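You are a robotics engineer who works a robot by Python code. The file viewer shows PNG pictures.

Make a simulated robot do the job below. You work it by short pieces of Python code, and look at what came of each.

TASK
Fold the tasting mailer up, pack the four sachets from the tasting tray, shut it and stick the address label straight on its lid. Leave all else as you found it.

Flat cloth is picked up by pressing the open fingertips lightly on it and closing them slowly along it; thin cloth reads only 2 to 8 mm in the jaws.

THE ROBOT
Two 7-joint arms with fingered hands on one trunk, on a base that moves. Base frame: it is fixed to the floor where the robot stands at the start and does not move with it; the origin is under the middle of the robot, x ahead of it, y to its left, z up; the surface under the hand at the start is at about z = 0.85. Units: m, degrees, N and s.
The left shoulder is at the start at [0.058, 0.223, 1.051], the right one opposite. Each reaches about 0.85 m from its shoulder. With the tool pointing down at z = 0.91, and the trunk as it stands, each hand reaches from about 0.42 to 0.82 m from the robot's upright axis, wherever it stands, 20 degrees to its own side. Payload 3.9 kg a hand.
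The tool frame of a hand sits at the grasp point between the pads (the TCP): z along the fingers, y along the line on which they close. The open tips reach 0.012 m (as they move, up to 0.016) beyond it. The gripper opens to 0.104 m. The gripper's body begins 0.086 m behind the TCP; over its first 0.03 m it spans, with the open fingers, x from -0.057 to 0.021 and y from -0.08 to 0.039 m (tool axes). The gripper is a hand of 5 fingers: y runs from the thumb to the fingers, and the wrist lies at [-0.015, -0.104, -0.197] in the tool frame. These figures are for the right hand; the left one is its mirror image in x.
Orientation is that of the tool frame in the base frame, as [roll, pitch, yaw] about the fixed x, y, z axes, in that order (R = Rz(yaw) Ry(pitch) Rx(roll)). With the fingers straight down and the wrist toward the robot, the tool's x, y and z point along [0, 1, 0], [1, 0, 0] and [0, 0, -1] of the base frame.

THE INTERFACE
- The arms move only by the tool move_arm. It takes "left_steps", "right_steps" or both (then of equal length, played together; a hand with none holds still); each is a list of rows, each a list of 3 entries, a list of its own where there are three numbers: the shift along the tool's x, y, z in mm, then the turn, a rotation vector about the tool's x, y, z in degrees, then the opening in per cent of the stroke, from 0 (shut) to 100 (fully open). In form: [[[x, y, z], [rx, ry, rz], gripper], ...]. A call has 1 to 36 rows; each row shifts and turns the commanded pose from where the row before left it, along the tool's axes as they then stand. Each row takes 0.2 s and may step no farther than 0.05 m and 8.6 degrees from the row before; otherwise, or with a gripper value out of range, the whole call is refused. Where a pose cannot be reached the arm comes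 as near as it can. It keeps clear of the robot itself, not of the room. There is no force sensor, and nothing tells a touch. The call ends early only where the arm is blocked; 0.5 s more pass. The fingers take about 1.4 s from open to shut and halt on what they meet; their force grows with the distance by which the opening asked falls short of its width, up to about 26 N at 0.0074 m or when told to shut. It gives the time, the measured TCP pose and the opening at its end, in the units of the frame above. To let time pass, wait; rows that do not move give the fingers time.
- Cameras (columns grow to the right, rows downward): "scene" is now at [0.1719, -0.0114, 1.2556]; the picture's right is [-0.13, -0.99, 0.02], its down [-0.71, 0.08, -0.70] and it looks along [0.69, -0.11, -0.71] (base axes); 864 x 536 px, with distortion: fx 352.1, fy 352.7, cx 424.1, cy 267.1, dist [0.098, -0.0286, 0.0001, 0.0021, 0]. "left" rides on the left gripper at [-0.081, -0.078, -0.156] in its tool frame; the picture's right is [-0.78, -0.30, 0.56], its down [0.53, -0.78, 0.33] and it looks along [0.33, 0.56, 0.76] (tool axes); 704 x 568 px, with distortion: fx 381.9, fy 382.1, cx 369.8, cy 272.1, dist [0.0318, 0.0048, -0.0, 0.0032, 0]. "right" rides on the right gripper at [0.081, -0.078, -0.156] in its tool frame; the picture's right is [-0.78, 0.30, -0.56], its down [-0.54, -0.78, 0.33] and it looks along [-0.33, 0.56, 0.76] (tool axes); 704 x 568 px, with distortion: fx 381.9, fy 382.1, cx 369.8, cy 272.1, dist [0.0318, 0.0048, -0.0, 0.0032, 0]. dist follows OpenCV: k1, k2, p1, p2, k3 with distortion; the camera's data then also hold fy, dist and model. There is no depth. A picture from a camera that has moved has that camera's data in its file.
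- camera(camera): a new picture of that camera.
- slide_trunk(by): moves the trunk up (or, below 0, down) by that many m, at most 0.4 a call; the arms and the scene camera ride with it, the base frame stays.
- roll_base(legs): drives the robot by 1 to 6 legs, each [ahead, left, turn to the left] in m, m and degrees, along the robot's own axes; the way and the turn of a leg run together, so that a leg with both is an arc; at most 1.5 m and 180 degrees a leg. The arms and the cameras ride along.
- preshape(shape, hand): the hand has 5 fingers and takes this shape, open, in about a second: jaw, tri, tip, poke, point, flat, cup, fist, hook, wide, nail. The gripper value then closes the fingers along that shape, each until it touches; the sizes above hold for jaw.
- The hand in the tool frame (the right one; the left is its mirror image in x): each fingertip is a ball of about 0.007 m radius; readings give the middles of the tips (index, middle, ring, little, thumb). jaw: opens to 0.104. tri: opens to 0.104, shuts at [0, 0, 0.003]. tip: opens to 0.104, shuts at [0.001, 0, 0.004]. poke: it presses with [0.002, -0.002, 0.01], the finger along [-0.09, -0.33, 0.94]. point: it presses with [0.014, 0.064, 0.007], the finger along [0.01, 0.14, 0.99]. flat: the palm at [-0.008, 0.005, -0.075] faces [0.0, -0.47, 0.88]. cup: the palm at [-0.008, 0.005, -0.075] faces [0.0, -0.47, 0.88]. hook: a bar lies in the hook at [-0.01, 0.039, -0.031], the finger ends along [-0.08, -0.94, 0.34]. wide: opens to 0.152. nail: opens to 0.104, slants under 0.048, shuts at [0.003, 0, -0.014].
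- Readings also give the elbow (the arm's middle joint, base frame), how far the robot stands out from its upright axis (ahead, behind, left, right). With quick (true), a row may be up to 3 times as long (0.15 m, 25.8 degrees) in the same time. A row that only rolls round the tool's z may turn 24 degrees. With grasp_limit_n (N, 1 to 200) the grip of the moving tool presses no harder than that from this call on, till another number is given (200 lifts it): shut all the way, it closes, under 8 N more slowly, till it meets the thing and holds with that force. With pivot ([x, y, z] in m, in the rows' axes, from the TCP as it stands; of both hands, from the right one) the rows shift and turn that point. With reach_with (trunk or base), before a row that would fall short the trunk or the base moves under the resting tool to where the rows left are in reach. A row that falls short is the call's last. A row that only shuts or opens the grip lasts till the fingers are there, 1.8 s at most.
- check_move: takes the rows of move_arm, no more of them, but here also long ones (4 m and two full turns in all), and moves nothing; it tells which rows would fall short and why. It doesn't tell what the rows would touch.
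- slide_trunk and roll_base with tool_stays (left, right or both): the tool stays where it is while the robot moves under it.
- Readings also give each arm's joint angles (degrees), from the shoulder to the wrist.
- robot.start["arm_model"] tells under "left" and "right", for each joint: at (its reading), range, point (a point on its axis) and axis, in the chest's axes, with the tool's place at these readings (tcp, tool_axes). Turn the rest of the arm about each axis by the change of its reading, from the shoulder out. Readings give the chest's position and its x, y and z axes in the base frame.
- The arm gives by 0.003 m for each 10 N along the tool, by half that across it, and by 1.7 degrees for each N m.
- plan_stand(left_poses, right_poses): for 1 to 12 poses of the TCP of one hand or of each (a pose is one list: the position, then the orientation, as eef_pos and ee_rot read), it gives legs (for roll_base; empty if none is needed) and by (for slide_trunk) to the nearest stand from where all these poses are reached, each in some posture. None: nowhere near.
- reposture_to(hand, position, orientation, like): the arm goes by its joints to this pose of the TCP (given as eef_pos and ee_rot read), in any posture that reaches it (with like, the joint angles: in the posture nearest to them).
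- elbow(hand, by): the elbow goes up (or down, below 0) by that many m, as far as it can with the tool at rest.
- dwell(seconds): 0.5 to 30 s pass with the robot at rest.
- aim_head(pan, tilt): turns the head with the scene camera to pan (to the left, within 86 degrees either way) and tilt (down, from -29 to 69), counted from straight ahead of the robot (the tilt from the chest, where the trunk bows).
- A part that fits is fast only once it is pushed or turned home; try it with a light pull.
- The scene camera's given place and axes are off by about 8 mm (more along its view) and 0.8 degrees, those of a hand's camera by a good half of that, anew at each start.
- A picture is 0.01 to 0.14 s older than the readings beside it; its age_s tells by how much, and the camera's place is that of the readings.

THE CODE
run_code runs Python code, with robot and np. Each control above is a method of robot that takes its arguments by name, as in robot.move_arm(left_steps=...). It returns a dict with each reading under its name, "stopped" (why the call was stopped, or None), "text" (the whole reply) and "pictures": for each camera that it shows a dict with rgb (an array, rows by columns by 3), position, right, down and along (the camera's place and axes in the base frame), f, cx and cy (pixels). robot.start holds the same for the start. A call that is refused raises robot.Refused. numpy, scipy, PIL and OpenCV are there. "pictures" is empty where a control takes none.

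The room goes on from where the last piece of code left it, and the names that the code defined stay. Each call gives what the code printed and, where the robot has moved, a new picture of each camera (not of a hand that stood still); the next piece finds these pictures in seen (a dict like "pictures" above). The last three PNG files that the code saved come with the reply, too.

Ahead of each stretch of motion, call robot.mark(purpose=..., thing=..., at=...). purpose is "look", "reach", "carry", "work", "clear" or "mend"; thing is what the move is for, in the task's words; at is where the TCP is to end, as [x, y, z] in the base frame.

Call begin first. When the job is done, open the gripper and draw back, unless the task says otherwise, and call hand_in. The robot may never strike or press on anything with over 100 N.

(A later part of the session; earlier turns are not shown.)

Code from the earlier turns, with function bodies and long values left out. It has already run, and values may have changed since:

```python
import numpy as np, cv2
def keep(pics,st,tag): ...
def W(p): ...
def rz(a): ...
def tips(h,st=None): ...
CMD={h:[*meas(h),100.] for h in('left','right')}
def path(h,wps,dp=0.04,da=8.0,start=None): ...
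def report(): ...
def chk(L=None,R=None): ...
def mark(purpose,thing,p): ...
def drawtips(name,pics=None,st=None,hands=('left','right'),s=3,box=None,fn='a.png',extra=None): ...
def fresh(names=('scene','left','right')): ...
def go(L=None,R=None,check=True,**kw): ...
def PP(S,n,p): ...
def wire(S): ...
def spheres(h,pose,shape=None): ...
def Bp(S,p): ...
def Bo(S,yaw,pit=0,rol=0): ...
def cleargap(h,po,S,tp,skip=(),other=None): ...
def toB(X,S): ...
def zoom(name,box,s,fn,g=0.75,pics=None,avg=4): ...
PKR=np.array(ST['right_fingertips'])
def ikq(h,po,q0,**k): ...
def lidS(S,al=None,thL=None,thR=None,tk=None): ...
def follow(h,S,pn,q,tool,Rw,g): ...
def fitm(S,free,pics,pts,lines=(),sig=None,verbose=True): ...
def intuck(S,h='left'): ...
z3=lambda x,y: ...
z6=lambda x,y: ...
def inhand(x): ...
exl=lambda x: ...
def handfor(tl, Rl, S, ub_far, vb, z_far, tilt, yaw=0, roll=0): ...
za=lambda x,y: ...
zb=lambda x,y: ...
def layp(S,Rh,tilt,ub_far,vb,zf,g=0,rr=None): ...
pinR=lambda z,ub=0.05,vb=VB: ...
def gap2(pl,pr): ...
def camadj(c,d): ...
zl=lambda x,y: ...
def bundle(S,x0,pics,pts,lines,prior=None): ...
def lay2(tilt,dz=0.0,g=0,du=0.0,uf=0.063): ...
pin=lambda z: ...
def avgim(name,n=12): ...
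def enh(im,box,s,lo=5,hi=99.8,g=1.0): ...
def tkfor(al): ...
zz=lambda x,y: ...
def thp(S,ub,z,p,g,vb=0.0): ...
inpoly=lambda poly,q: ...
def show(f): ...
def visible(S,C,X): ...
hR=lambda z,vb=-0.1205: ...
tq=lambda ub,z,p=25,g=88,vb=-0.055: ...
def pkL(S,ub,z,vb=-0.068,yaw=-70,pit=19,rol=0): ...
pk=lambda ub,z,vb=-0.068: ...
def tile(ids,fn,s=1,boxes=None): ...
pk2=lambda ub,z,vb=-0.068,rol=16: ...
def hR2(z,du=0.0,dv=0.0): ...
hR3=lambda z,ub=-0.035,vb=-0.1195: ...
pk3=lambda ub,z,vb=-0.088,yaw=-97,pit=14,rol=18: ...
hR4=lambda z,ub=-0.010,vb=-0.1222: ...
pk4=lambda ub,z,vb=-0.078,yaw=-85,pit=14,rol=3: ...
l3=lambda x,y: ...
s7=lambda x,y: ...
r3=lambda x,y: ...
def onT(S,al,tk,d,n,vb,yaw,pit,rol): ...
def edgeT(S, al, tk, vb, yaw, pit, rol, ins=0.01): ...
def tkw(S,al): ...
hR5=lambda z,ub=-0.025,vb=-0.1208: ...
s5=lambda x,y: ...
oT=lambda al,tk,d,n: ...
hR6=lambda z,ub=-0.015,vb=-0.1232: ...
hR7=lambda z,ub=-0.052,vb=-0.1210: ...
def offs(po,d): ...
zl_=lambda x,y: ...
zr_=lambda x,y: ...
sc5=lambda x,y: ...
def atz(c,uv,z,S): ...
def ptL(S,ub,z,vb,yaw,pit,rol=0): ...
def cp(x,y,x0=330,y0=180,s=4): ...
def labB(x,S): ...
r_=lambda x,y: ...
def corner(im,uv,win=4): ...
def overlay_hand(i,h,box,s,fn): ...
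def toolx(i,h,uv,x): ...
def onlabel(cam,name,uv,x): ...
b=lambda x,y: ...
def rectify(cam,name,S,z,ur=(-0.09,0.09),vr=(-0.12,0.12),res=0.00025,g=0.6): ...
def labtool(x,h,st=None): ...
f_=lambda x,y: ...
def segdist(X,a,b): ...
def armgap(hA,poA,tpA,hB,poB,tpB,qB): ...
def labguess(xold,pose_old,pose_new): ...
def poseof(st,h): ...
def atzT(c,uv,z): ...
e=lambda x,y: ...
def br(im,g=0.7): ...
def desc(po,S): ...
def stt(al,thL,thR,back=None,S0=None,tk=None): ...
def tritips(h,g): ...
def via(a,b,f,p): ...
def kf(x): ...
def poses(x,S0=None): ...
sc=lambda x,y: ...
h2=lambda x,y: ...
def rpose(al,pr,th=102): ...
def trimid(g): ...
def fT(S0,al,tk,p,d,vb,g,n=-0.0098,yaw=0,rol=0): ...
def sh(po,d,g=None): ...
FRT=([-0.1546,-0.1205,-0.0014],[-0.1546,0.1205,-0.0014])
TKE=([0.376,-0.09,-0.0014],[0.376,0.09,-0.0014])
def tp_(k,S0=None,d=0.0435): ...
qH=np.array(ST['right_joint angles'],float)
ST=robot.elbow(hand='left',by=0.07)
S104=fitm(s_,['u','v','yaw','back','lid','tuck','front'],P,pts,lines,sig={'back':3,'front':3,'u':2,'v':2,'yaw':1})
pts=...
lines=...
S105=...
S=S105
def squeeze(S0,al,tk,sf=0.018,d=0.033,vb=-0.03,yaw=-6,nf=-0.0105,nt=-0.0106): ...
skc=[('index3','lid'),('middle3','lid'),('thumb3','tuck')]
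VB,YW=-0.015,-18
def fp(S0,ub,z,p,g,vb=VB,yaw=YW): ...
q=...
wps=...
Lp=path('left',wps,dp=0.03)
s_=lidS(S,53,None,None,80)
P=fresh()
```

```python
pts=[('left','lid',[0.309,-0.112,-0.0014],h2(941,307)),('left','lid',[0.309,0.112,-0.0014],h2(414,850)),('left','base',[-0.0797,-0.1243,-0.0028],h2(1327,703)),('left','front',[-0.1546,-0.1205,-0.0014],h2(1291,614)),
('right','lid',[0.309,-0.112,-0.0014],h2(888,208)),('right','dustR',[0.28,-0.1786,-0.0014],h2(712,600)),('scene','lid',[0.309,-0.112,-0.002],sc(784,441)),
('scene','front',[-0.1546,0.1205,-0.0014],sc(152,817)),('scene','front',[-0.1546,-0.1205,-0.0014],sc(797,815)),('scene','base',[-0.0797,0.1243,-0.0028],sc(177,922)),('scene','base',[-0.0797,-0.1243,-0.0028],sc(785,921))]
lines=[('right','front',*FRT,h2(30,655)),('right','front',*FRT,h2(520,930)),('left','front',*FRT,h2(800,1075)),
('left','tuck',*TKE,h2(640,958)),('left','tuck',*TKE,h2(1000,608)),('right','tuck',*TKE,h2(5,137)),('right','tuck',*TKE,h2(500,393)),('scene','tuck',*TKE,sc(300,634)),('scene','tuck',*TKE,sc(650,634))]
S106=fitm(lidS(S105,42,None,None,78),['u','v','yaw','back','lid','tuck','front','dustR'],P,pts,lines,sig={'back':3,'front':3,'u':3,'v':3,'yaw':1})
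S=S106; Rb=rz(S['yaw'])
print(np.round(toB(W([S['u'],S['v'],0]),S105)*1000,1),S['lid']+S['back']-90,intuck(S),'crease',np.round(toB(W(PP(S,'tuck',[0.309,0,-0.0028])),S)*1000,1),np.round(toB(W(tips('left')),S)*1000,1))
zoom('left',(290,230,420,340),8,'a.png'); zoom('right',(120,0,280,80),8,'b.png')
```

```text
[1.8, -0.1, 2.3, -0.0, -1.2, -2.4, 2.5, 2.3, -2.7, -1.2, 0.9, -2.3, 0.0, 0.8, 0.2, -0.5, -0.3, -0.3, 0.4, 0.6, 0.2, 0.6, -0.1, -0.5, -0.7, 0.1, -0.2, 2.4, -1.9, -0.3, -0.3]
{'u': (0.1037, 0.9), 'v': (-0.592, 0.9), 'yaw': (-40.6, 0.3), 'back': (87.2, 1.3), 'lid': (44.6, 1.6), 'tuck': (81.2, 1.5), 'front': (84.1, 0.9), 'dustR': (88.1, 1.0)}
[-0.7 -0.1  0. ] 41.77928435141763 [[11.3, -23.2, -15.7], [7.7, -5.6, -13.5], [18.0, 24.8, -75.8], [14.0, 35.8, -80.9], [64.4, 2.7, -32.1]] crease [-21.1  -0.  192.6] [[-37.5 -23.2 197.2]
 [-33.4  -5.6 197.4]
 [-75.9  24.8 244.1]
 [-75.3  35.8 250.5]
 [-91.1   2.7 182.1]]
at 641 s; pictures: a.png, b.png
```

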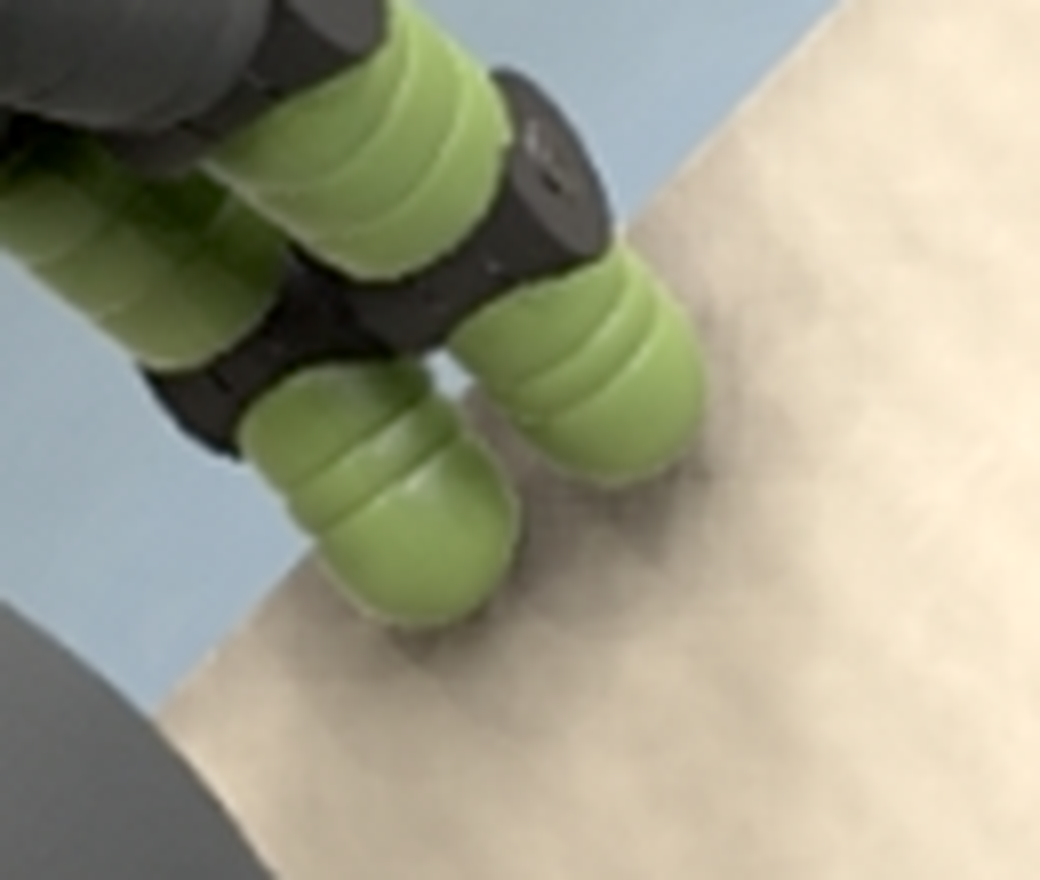

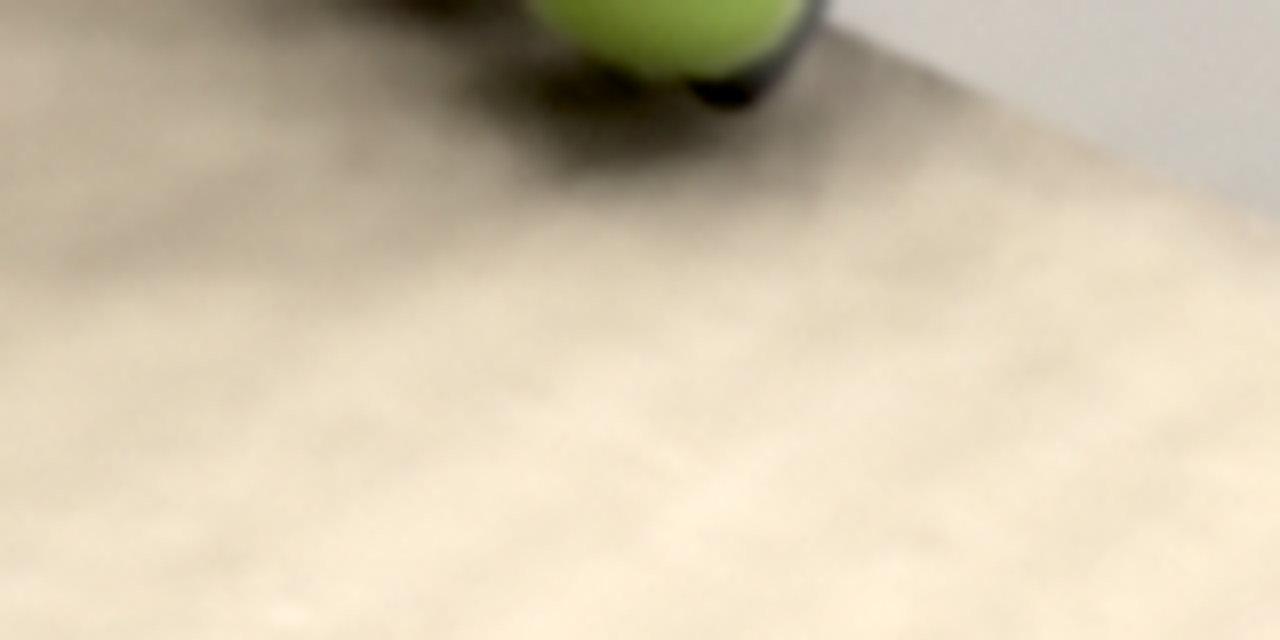

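```python
SQ_=[(42.5,82),(47,86),(52,94),(57,99),(62,100.5)]
sq=[squeeze(S,al,tk,vb=VB,yaw=YW) for al,tk in SQ_]
for (al,tk),(a,s,p_,F,Th) in zip(SQ_,sq):
    tip=toB(W(PP(s,'tuck',[0.376,0,-0.0028])),S)
    print(al,tk,'p',round(p_),'g',round(a[2]),'F',np.round(F*1000),'Th',np.round(Th*1000),'tip',np.round(tip*1000),cleargap('left',a,s,tritips('left',a[2]),skip=skc),armgap('left',a,tritips('left',a[2]),'right',CMD['right'],PKR,qH)[0][0])
G=38
def sqg(S0,al,tk,g=G,**k):
    a,s,p_,F,Th=squeeze(S0,al,tk,**k); return [Bp(S0,F)-a[1]@trimid(g),a[1],g]
hop=[fp(S,-0.021,0.2065,11,44),fp(S,-0.004,0.201,6,44)]
Lp=path('left',hop+[sqg(S,al,tk,g=g,vb=VB,yaw=YW) for (al,tk),g in zip(SQ_,(41,38,38,35,35))],dp=0.012)
for a in Lp[:6]: print(cleargap('left',a,S,tritips('left',a[2])))
print(len(Lp)); chk(L=Lp)
```

```text
42.5 82 p 5 g 38 F [ -1. -15. 183.] Th [-54. -15. 179.] tip [-78.   0. 153.] (11, 'index3|tuck') 107
47 86 p 12 g 38 F [ -9. -15. 176.] Th [-61. -15. 166.] tip [-81.   0. 137.] (11, 'index3|tuck') 86
52 94 p 22 g 36 F [-18. -15. 167.] Th [-66. -15. 149.] tip [-78.  -0. 116.] (11, 'index3|tuck') 65
57 99 p 30 g 35 F [-25. -15. 158.] Th [-69. -15. 133.] tip [-76.   0.  99.] (11, 'index3|tuck') 56
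62 100.5 p 36 g 35 F [-32. -15. 148.] Th [-73. -15. 119.] tip [-76.   0.  84.] (11, 'index3|tuck') 56
(3, 'middle3|tuck')
(7, 'middle3|tuck')
(5, 'index3|lid')
(7, 'index3|lid')
(2, 'index3|lid')
(-3, 'index3|lid')
14
every row is in reach
left fingertips at the last pose, as now bent (base frame): [[0.397, -0.576, 1.001], [0.414, -0.572, 1.001], [0.418, -0.506, 1.026], [0.429, -0.499, 1.032], [0.397, -0.526, 0.966]]
at 641 s; pictures: scene
```

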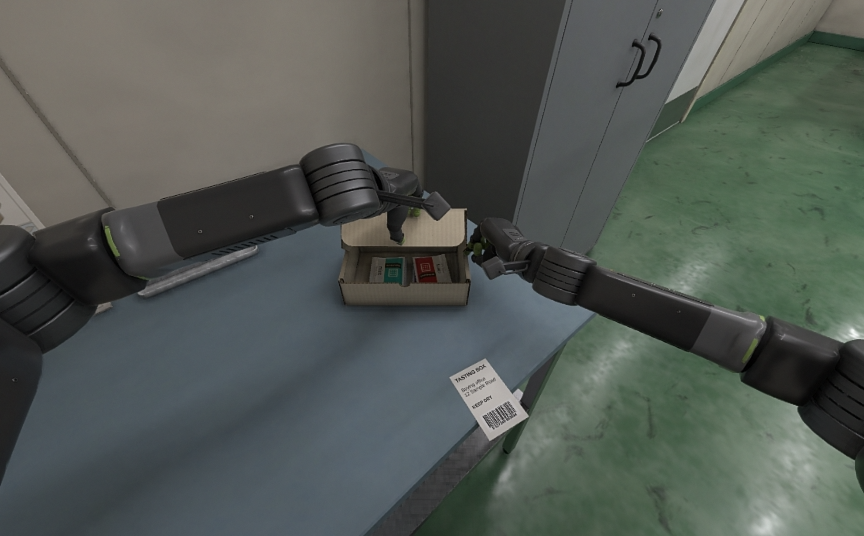

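```python
hop=[fp(S,-0.021,0.2065,11,44),fp(S,-0.004,0.203,6,44)]
Lp=path('left',hop,dp=0.018)
rest=path('left',[sqg(S,al,tk,g=36,vb=VB,yaw=YW) for (al,tk) in SQ_],dp=0.012,start=[hop[1][0],hop[1][1],36])
Lp=Lp+rest
mark('work','tasting mailer',Lp[-1][0])
go(L=Lp,quiet=True); report()
s_=lidS(S,62,None,None,100); print(np.round(toB(W(tips('right')),S)[0]*1000,1),np.round(toB(W(tips('left')),S)*1000,1),intuck(s_))
P=fresh(); keep(P,ST,'squeeze62')
drawtips('left',pics=P,s=2,fn='a.png',extra=wire(s_))
drawtips('right',pics=P,s=2,fn='b.png',extra=wire(s_))
```

```text
left tri p [ 0.0579 -0.5628  0.135 ] err mm [ 0.6  0.2 -1.2] rot [ 0.3  0.3 -0.1] w 0.0377 elbow [ 0.06 -0.1   0.23] q [64.4, 34.3, -79.9, 107.4, -1.0, -55.8, 76.2]
   tips tool [[-9.6, 25.7, 4.1], [8.8, 26.4, 3.8], [25.9, -7.3, -54.7], [36.8, -8.4, -62.6], [0.4, -27.1, 2.9]]
   tips bench [[61.9, -587.6, 146.8], [77.7, -578.3, 147.5], [59.9, -516.8, 175.0], [66.2, -506.4, 180.8], [47.7, -545.4, 116.7]]
right poke p [ 0.0093 -0.6773  0.0799] err mm [ 1.  -0.5  2.5] rot [-0.3  0.1  0.1] w 0.0 elbow [-0.49 -0.69  0.23] q [61.4, 39.4, -77.7, 92.0, 12.7, -28.4, 80.5]
   tips tool [[1.9, 3.5, 3.9], [-9.4, -3.7, -47.4], [-24.9, -7.0, -54.6], [-37.6, -8.4, -61.0], [6.6, -2.3, -40.9]]
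   tips bench [[14.8, -677.0, 79.0], [-23.6, -687.3, 114.1], [-35.6, -699.9, 113.5], [-44.7, -710.9, 114.0], [-13.3, -673.4, 114.5]]
[ -12.2 -122.4   79. ] [[-34.6 -23.9 146.8]
 [-28.6  -6.5 147.5]
 [-82.2  28.6 175. ]
 [-84.1  40.6 180.8]
 [-72.8  -1.  116.7]] [[-5.0, -23.9, 17.7], [-7.5, -6.5, 23.2], [-17.1, 28.6, -36.2], [-22.0, 40.6, -39.9], [35.5, -1.0, -9.3]]
at 645 s; pictures: scene, right, left, a.png, b.png
```

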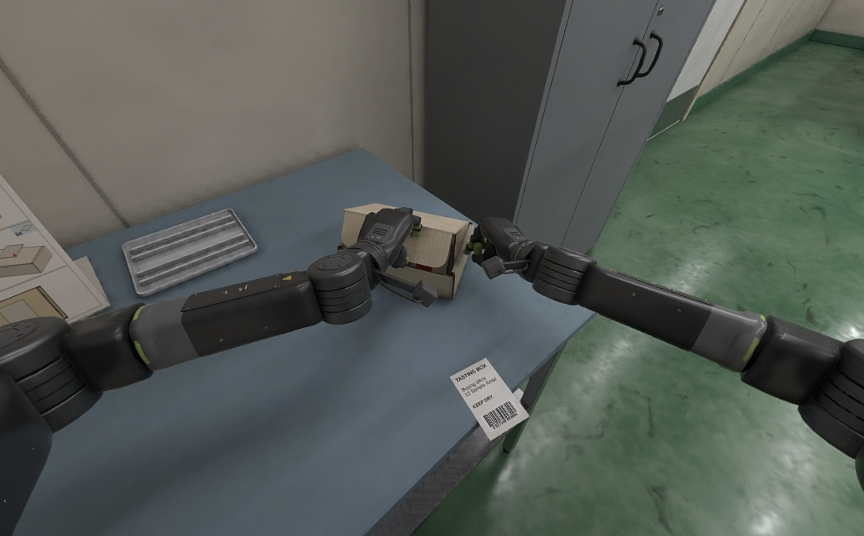

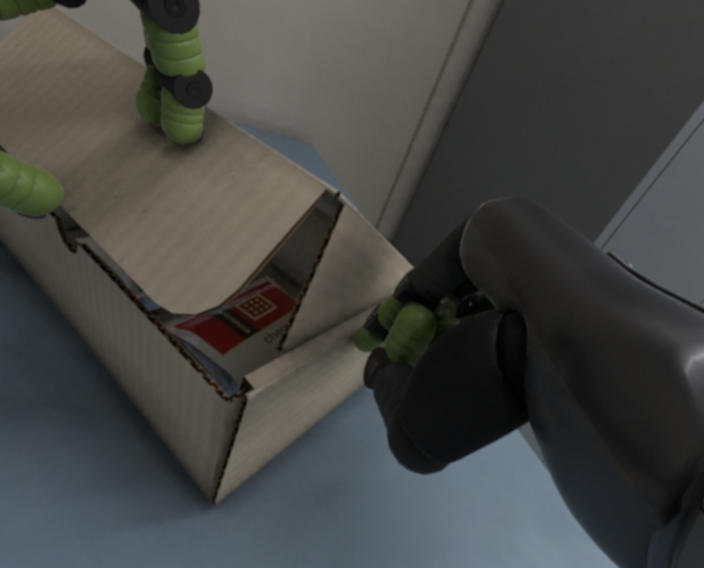

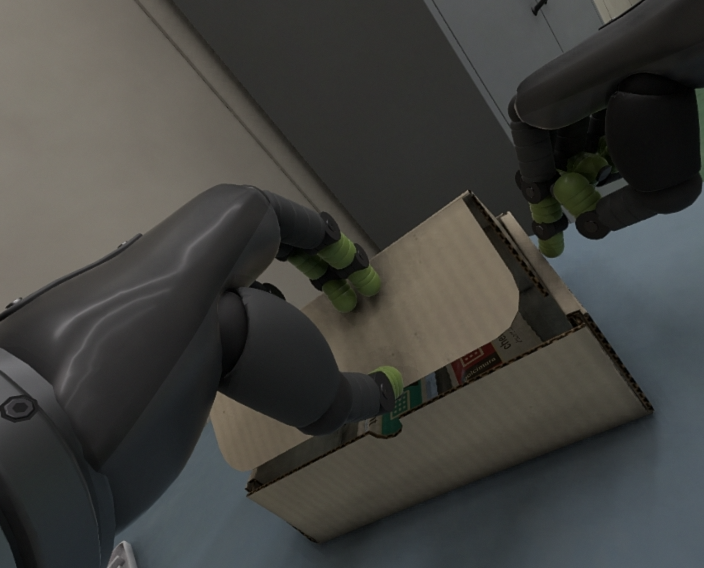

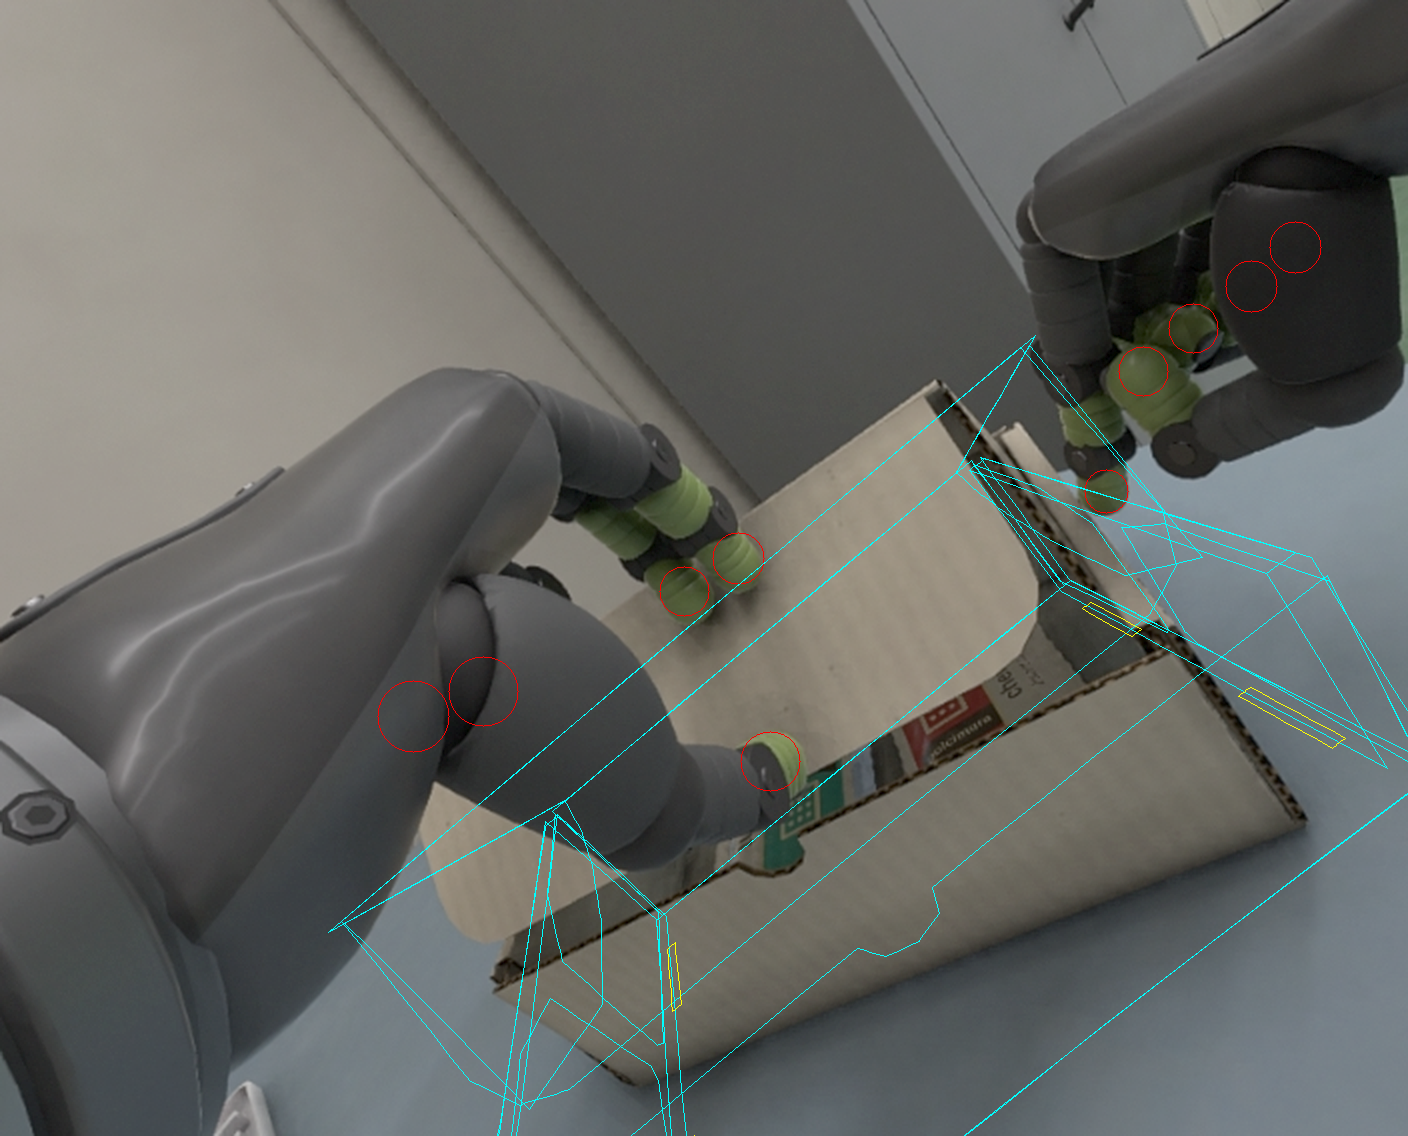

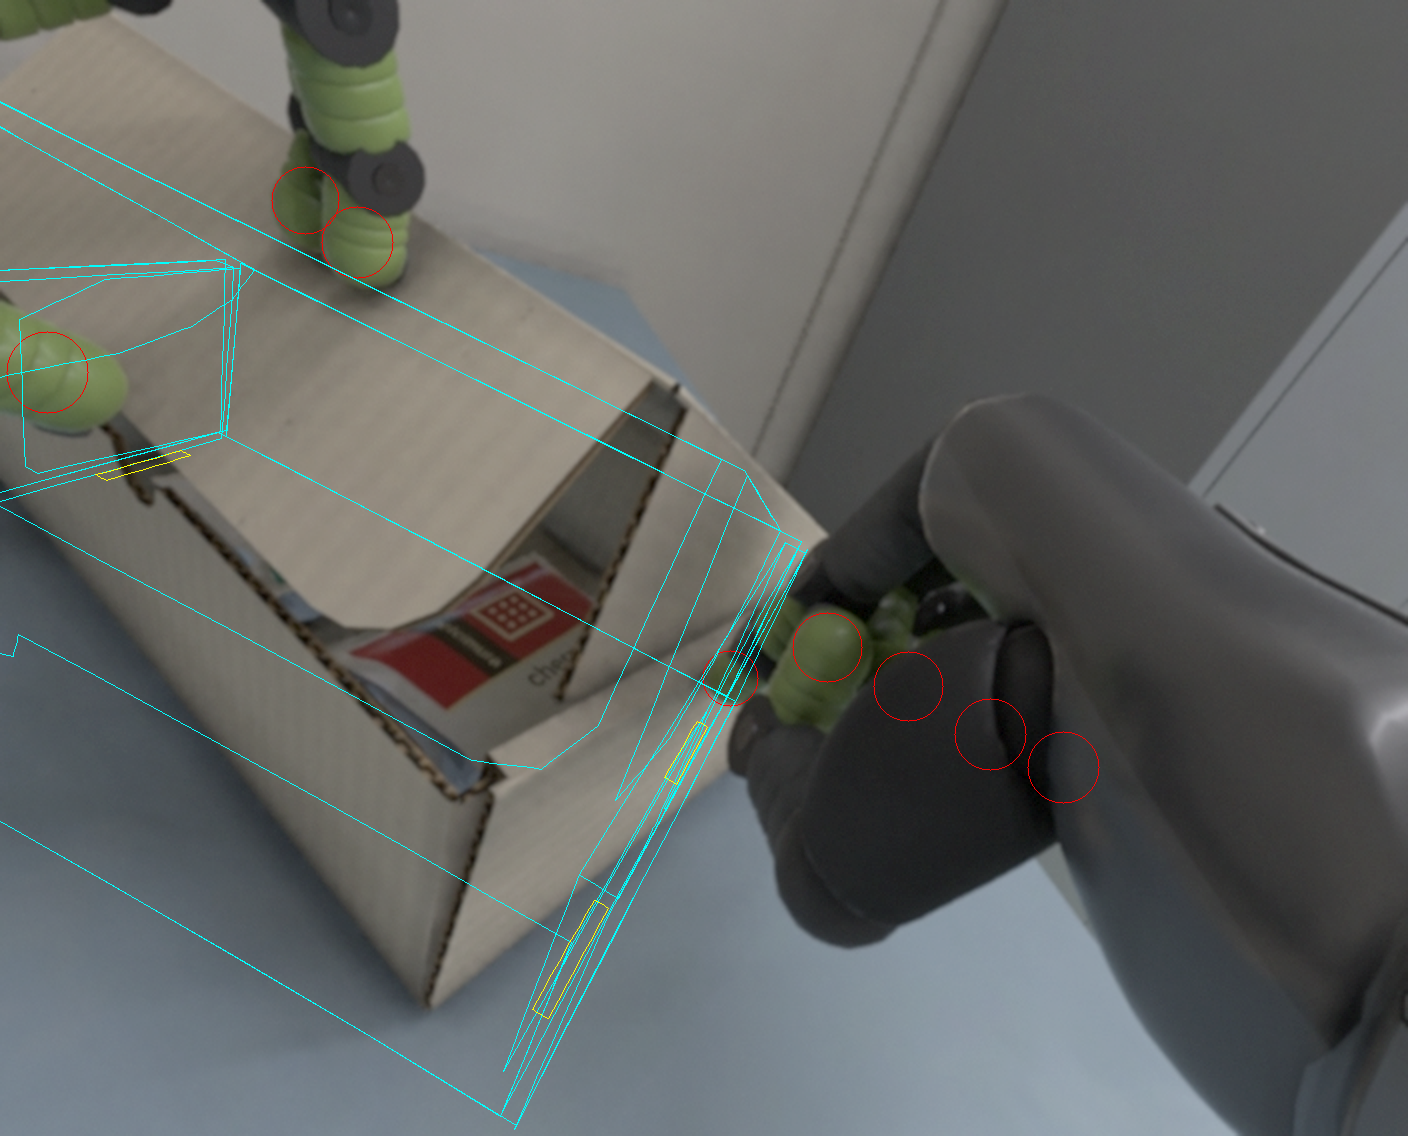

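```python
s0_=dict(lidS(S106,58,None,None,85)); s0_.update(u=0.14,v=-0.59,yaw=-62)
pts=[('left','lid',[0.309,-0.112,-0.0014],h2(939,383)),('left','base',[-0.0797,-0.1243,-0.0028],h2(1306,820)),('left','base',[-0.0797,0.1243,-0.0028],h2(633,1086)),('left','front',[-0.1546,-0.1205,-0.0014],h2(1176,643)),('left','front',[-0.1546,0.1205,-0.0014],h2(494,990)),('left','back',[0.1545,-0.1205,-0.0014],h2(1015,425)),
('right','lid',[0.309,-0.112,-0.0014],h2(676,388)),('right','dustR',[0.28,-0.1786,-0.0014],h2(560,700)),('right','base',[-0.0797,-0.1243,-0.0028],h2(428,1008)),('right','front',[-0.1546,-0.1205,-0.0014],h2(460,797)),('right','lid',[0.309,0.112,-0.0028],h2(100,12)),
('scene','lid',[0.309,0.112,-0.002],(344,209)),('scene','base',[-0.0797,-0.1243,-0.0028],(452,299))]
lines=[('right','front',*FRT,h2(170,495)),('left','front',*FRT,h2(810,833)),
('left','tuck',*TKE,h2(560,912)),('left','tuck',*TKE,h2(900,728)),('right','tuck',*TKE,h2(180,470)),('right','tuck',*TKE,h2(270,572))]
S107=fitm(s0_,['u','v','yaw','back','lid','tuck','front','dustR'],P,pts,lines,sig={'back':3,'front':3,'u':50,'v':50,'yaw':20})
S=S107; Rb=rz(S['yaw'])
print(S['lid']+S['back']-90,intuck(S),'crease',np.round(toB(W(PP(S,'tuck',[0.309,0,-0.0028])),S)*1000,1),'tip',np.round(toB(W(PP(S,'tuck',[0.376,0,-0.0028])),S)*1000,1))
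print(np.round(toB(W(tips('left')),S)*1000,1),np.round(toB(W(tips('right')),S)[0]*1000,1)); print(desc(CMD['left'],S),desc(CMD['right'],S))
drawtips('scene',pics=P,s=4,box=(300,130,620,340),fn='c.png',extra=wire(S))
drawtips('right',pics=P,s=2,fn='b.png',extra=wire(S))
```

```text
[1.4, 1.3, 1.8, -0.3, 2.7, -0.3, -3.8, 1.3, -1.3, -0.5, -4.5, -0.7, -0.4, 3.9, -2.0, 2.3, 2.8, 1.9, -3.1, -0.1, -1.5, -1.9, 0.2, 0.4, 0.5, -0.0, -0.2, -3.8, -3.1, -3.1, 0.6, -2.9]
{'u': (0.1375, 0.6), 'v': (-0.6243, 0.8), 'yaw': (-59.0, 0.3), 'back': (85.6, 1.0), 'lid': (66.8, 1.2), 'tuck': (75.5, 3.0), 'front': (84.7, 0.7), 'dustR': (90.4, 1.4)}
62.35822394308667 [[12.6, -46.0, -14.3], [11.9, -27.6, -14.6], [33.0, -11.2, -78.9], [32.5, -0.4, -87.0], [64.0, -36.3, -26.3]] crease [-53.5  -0.  148.4] tip [-98.4  -0.   98.7]
[[ -70.4  -46.   146.8]
 [ -70.2  -27.6  147.5]
 [-132.1  -11.2  175. ]
 [-137.7   -0.4  180.8]
 [-113.9  -36.3  116.7]] [ -18.  -132.4   79. ]
p [-94, -37, 136] x [-0.01, 1.0, -0.0] z [0.59, 0.0, -0.81] p [-22, -138, 77] x [-0.58, 0.75, 0.32] z [0.23, 0.52, -0.82]
at 645 s; pictures: c.png, b.png
```

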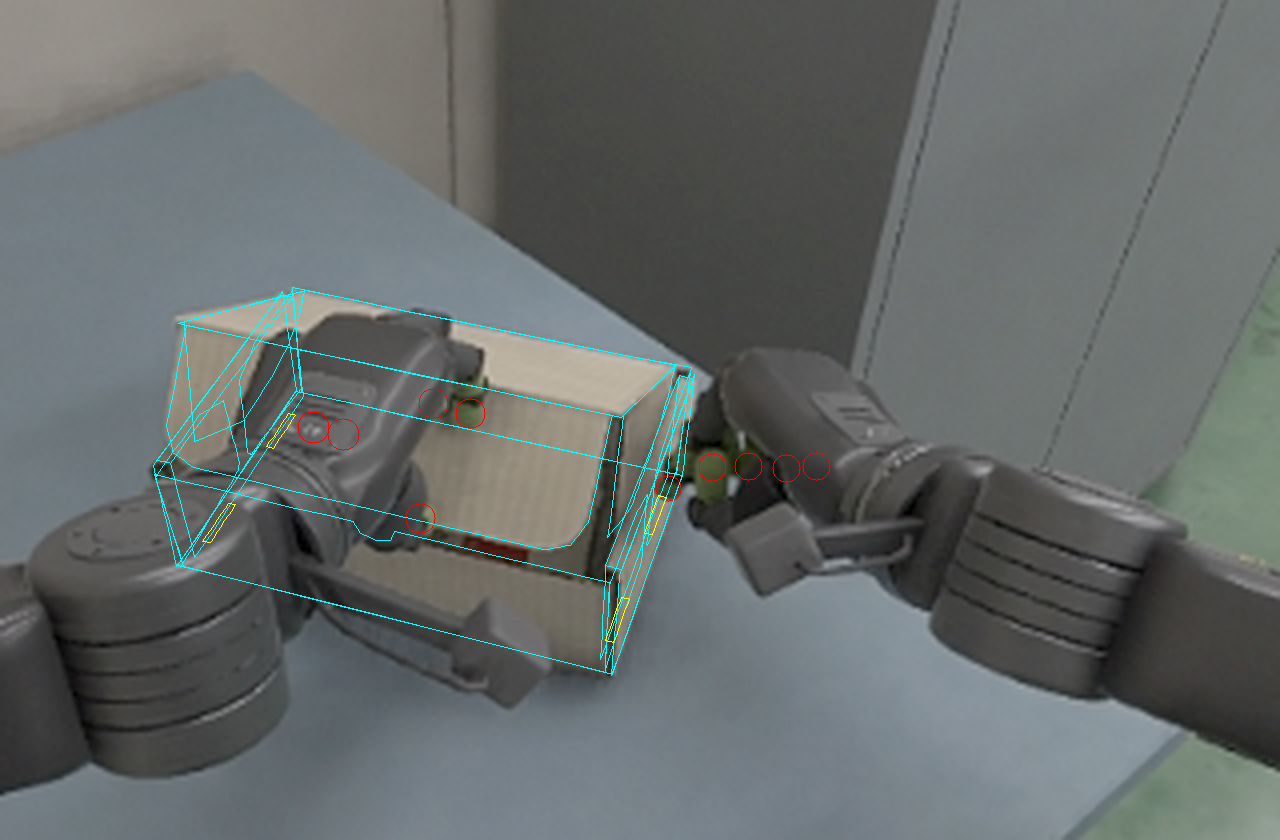

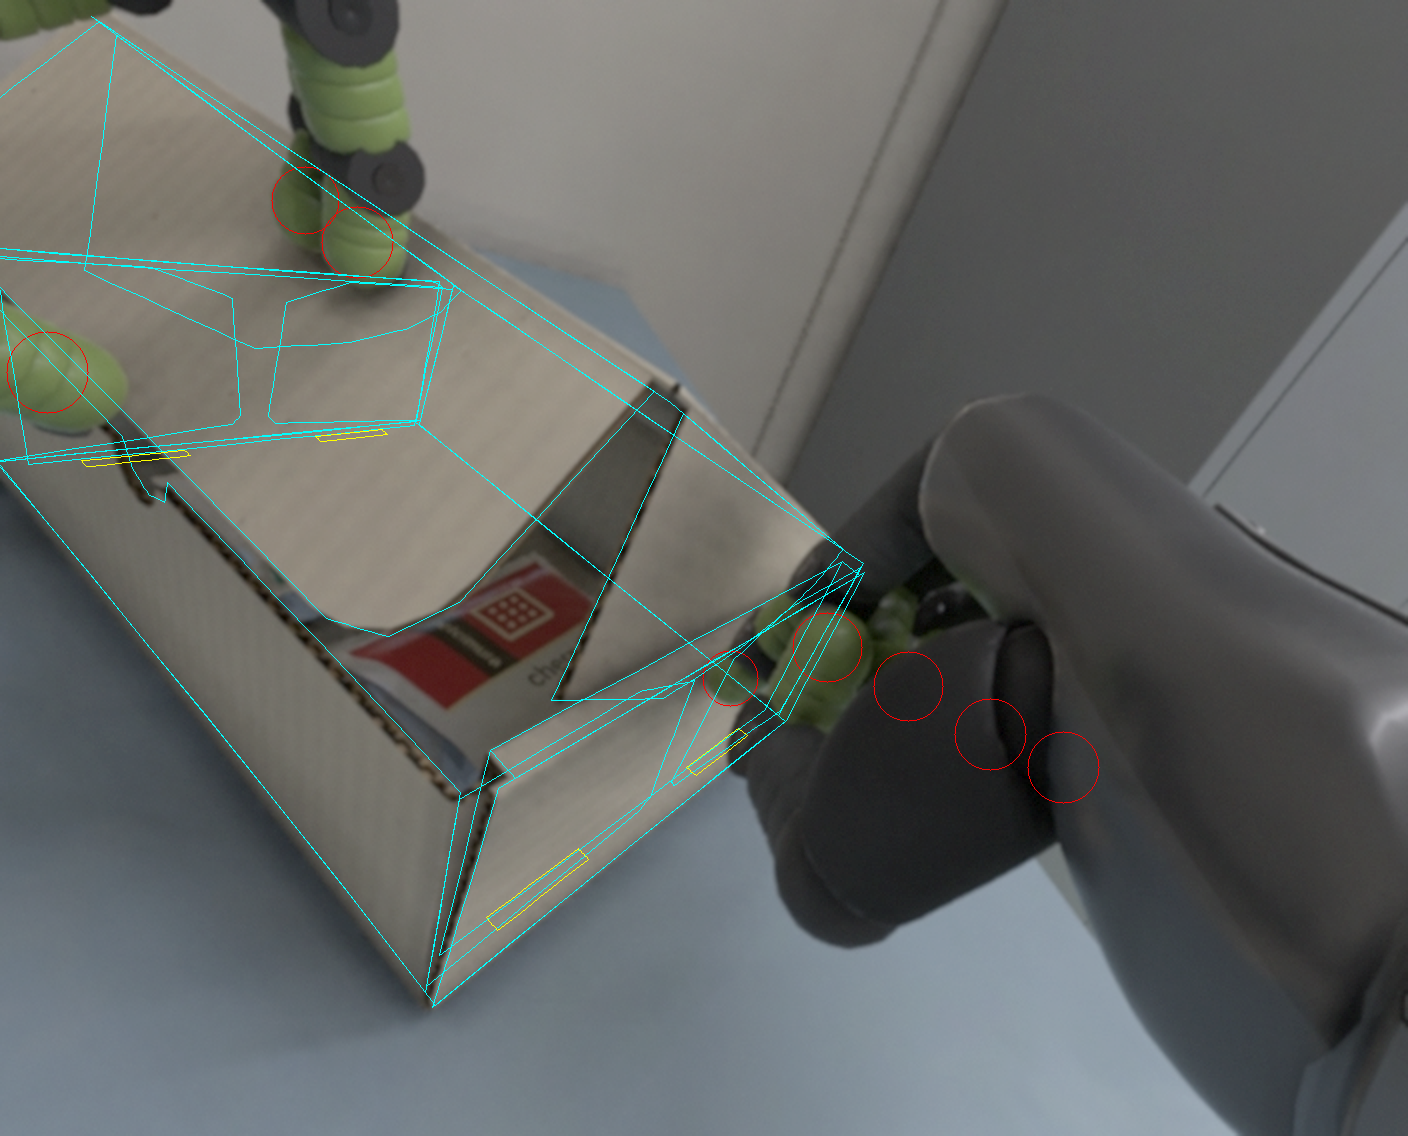

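```python
import inspect
P=fresh()
print(type(P), P.keys() if hasattr(P,'keys') else '')
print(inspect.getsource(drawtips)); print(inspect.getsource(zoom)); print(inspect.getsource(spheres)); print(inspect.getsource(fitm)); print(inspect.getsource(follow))
from PIL import Image
for n in ['scene','left','right']:
    Image.fromarray(P[n]['rgb']).resize((P[n]['rgb'].shape[1]*2,P[n]['rgb'].shape[0]*2),Image.LANCZOS).save(f'/tmp/a_{n}.png')
```

```text
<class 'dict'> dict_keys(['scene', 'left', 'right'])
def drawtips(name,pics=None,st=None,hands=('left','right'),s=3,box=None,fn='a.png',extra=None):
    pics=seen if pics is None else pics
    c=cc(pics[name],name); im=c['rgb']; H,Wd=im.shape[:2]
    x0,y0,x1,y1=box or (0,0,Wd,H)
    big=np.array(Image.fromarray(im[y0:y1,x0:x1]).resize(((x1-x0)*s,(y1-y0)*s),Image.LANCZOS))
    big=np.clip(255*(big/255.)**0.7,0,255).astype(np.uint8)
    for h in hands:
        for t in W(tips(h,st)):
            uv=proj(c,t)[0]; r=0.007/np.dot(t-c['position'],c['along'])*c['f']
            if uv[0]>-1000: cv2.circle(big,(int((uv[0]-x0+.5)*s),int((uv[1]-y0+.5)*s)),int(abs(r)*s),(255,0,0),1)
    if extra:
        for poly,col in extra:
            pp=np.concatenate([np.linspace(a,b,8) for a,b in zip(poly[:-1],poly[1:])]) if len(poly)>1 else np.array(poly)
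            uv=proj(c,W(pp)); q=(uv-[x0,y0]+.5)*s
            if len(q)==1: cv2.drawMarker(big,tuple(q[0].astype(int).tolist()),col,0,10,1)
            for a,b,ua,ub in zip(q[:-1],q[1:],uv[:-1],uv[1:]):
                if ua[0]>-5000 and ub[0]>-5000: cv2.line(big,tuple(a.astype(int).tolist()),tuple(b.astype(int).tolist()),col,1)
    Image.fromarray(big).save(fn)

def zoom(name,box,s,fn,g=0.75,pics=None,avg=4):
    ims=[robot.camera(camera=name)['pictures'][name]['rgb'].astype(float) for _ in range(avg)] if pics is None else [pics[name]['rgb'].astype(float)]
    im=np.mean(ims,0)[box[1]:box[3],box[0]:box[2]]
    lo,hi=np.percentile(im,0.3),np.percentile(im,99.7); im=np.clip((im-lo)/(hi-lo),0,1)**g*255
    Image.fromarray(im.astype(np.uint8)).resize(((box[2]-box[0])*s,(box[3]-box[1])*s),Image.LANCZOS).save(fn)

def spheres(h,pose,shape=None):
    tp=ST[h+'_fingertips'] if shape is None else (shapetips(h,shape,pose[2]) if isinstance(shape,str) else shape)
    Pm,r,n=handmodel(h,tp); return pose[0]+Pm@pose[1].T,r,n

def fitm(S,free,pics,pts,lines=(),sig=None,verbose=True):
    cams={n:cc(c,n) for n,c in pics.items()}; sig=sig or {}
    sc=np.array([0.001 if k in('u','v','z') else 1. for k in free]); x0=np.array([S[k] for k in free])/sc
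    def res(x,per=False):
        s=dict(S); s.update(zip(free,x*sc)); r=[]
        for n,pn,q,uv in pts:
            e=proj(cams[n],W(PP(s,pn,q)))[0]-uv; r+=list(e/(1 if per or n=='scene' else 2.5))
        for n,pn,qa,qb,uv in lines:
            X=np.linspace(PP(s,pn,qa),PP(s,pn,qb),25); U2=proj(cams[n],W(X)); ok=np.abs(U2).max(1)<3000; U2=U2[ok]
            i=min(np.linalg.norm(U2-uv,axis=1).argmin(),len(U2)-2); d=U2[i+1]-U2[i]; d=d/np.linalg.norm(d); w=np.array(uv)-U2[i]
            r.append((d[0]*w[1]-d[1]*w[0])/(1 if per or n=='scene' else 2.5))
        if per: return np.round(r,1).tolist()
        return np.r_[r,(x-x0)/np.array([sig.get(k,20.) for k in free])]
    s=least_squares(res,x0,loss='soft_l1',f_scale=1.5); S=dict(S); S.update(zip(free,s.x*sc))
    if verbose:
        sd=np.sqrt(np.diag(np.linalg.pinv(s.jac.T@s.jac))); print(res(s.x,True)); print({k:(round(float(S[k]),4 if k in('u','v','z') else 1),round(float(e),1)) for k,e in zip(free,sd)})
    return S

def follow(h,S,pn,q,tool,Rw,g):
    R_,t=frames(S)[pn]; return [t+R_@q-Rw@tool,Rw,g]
at 645 s; pictures: a_scene.png, a_left.png, a_right.png
```

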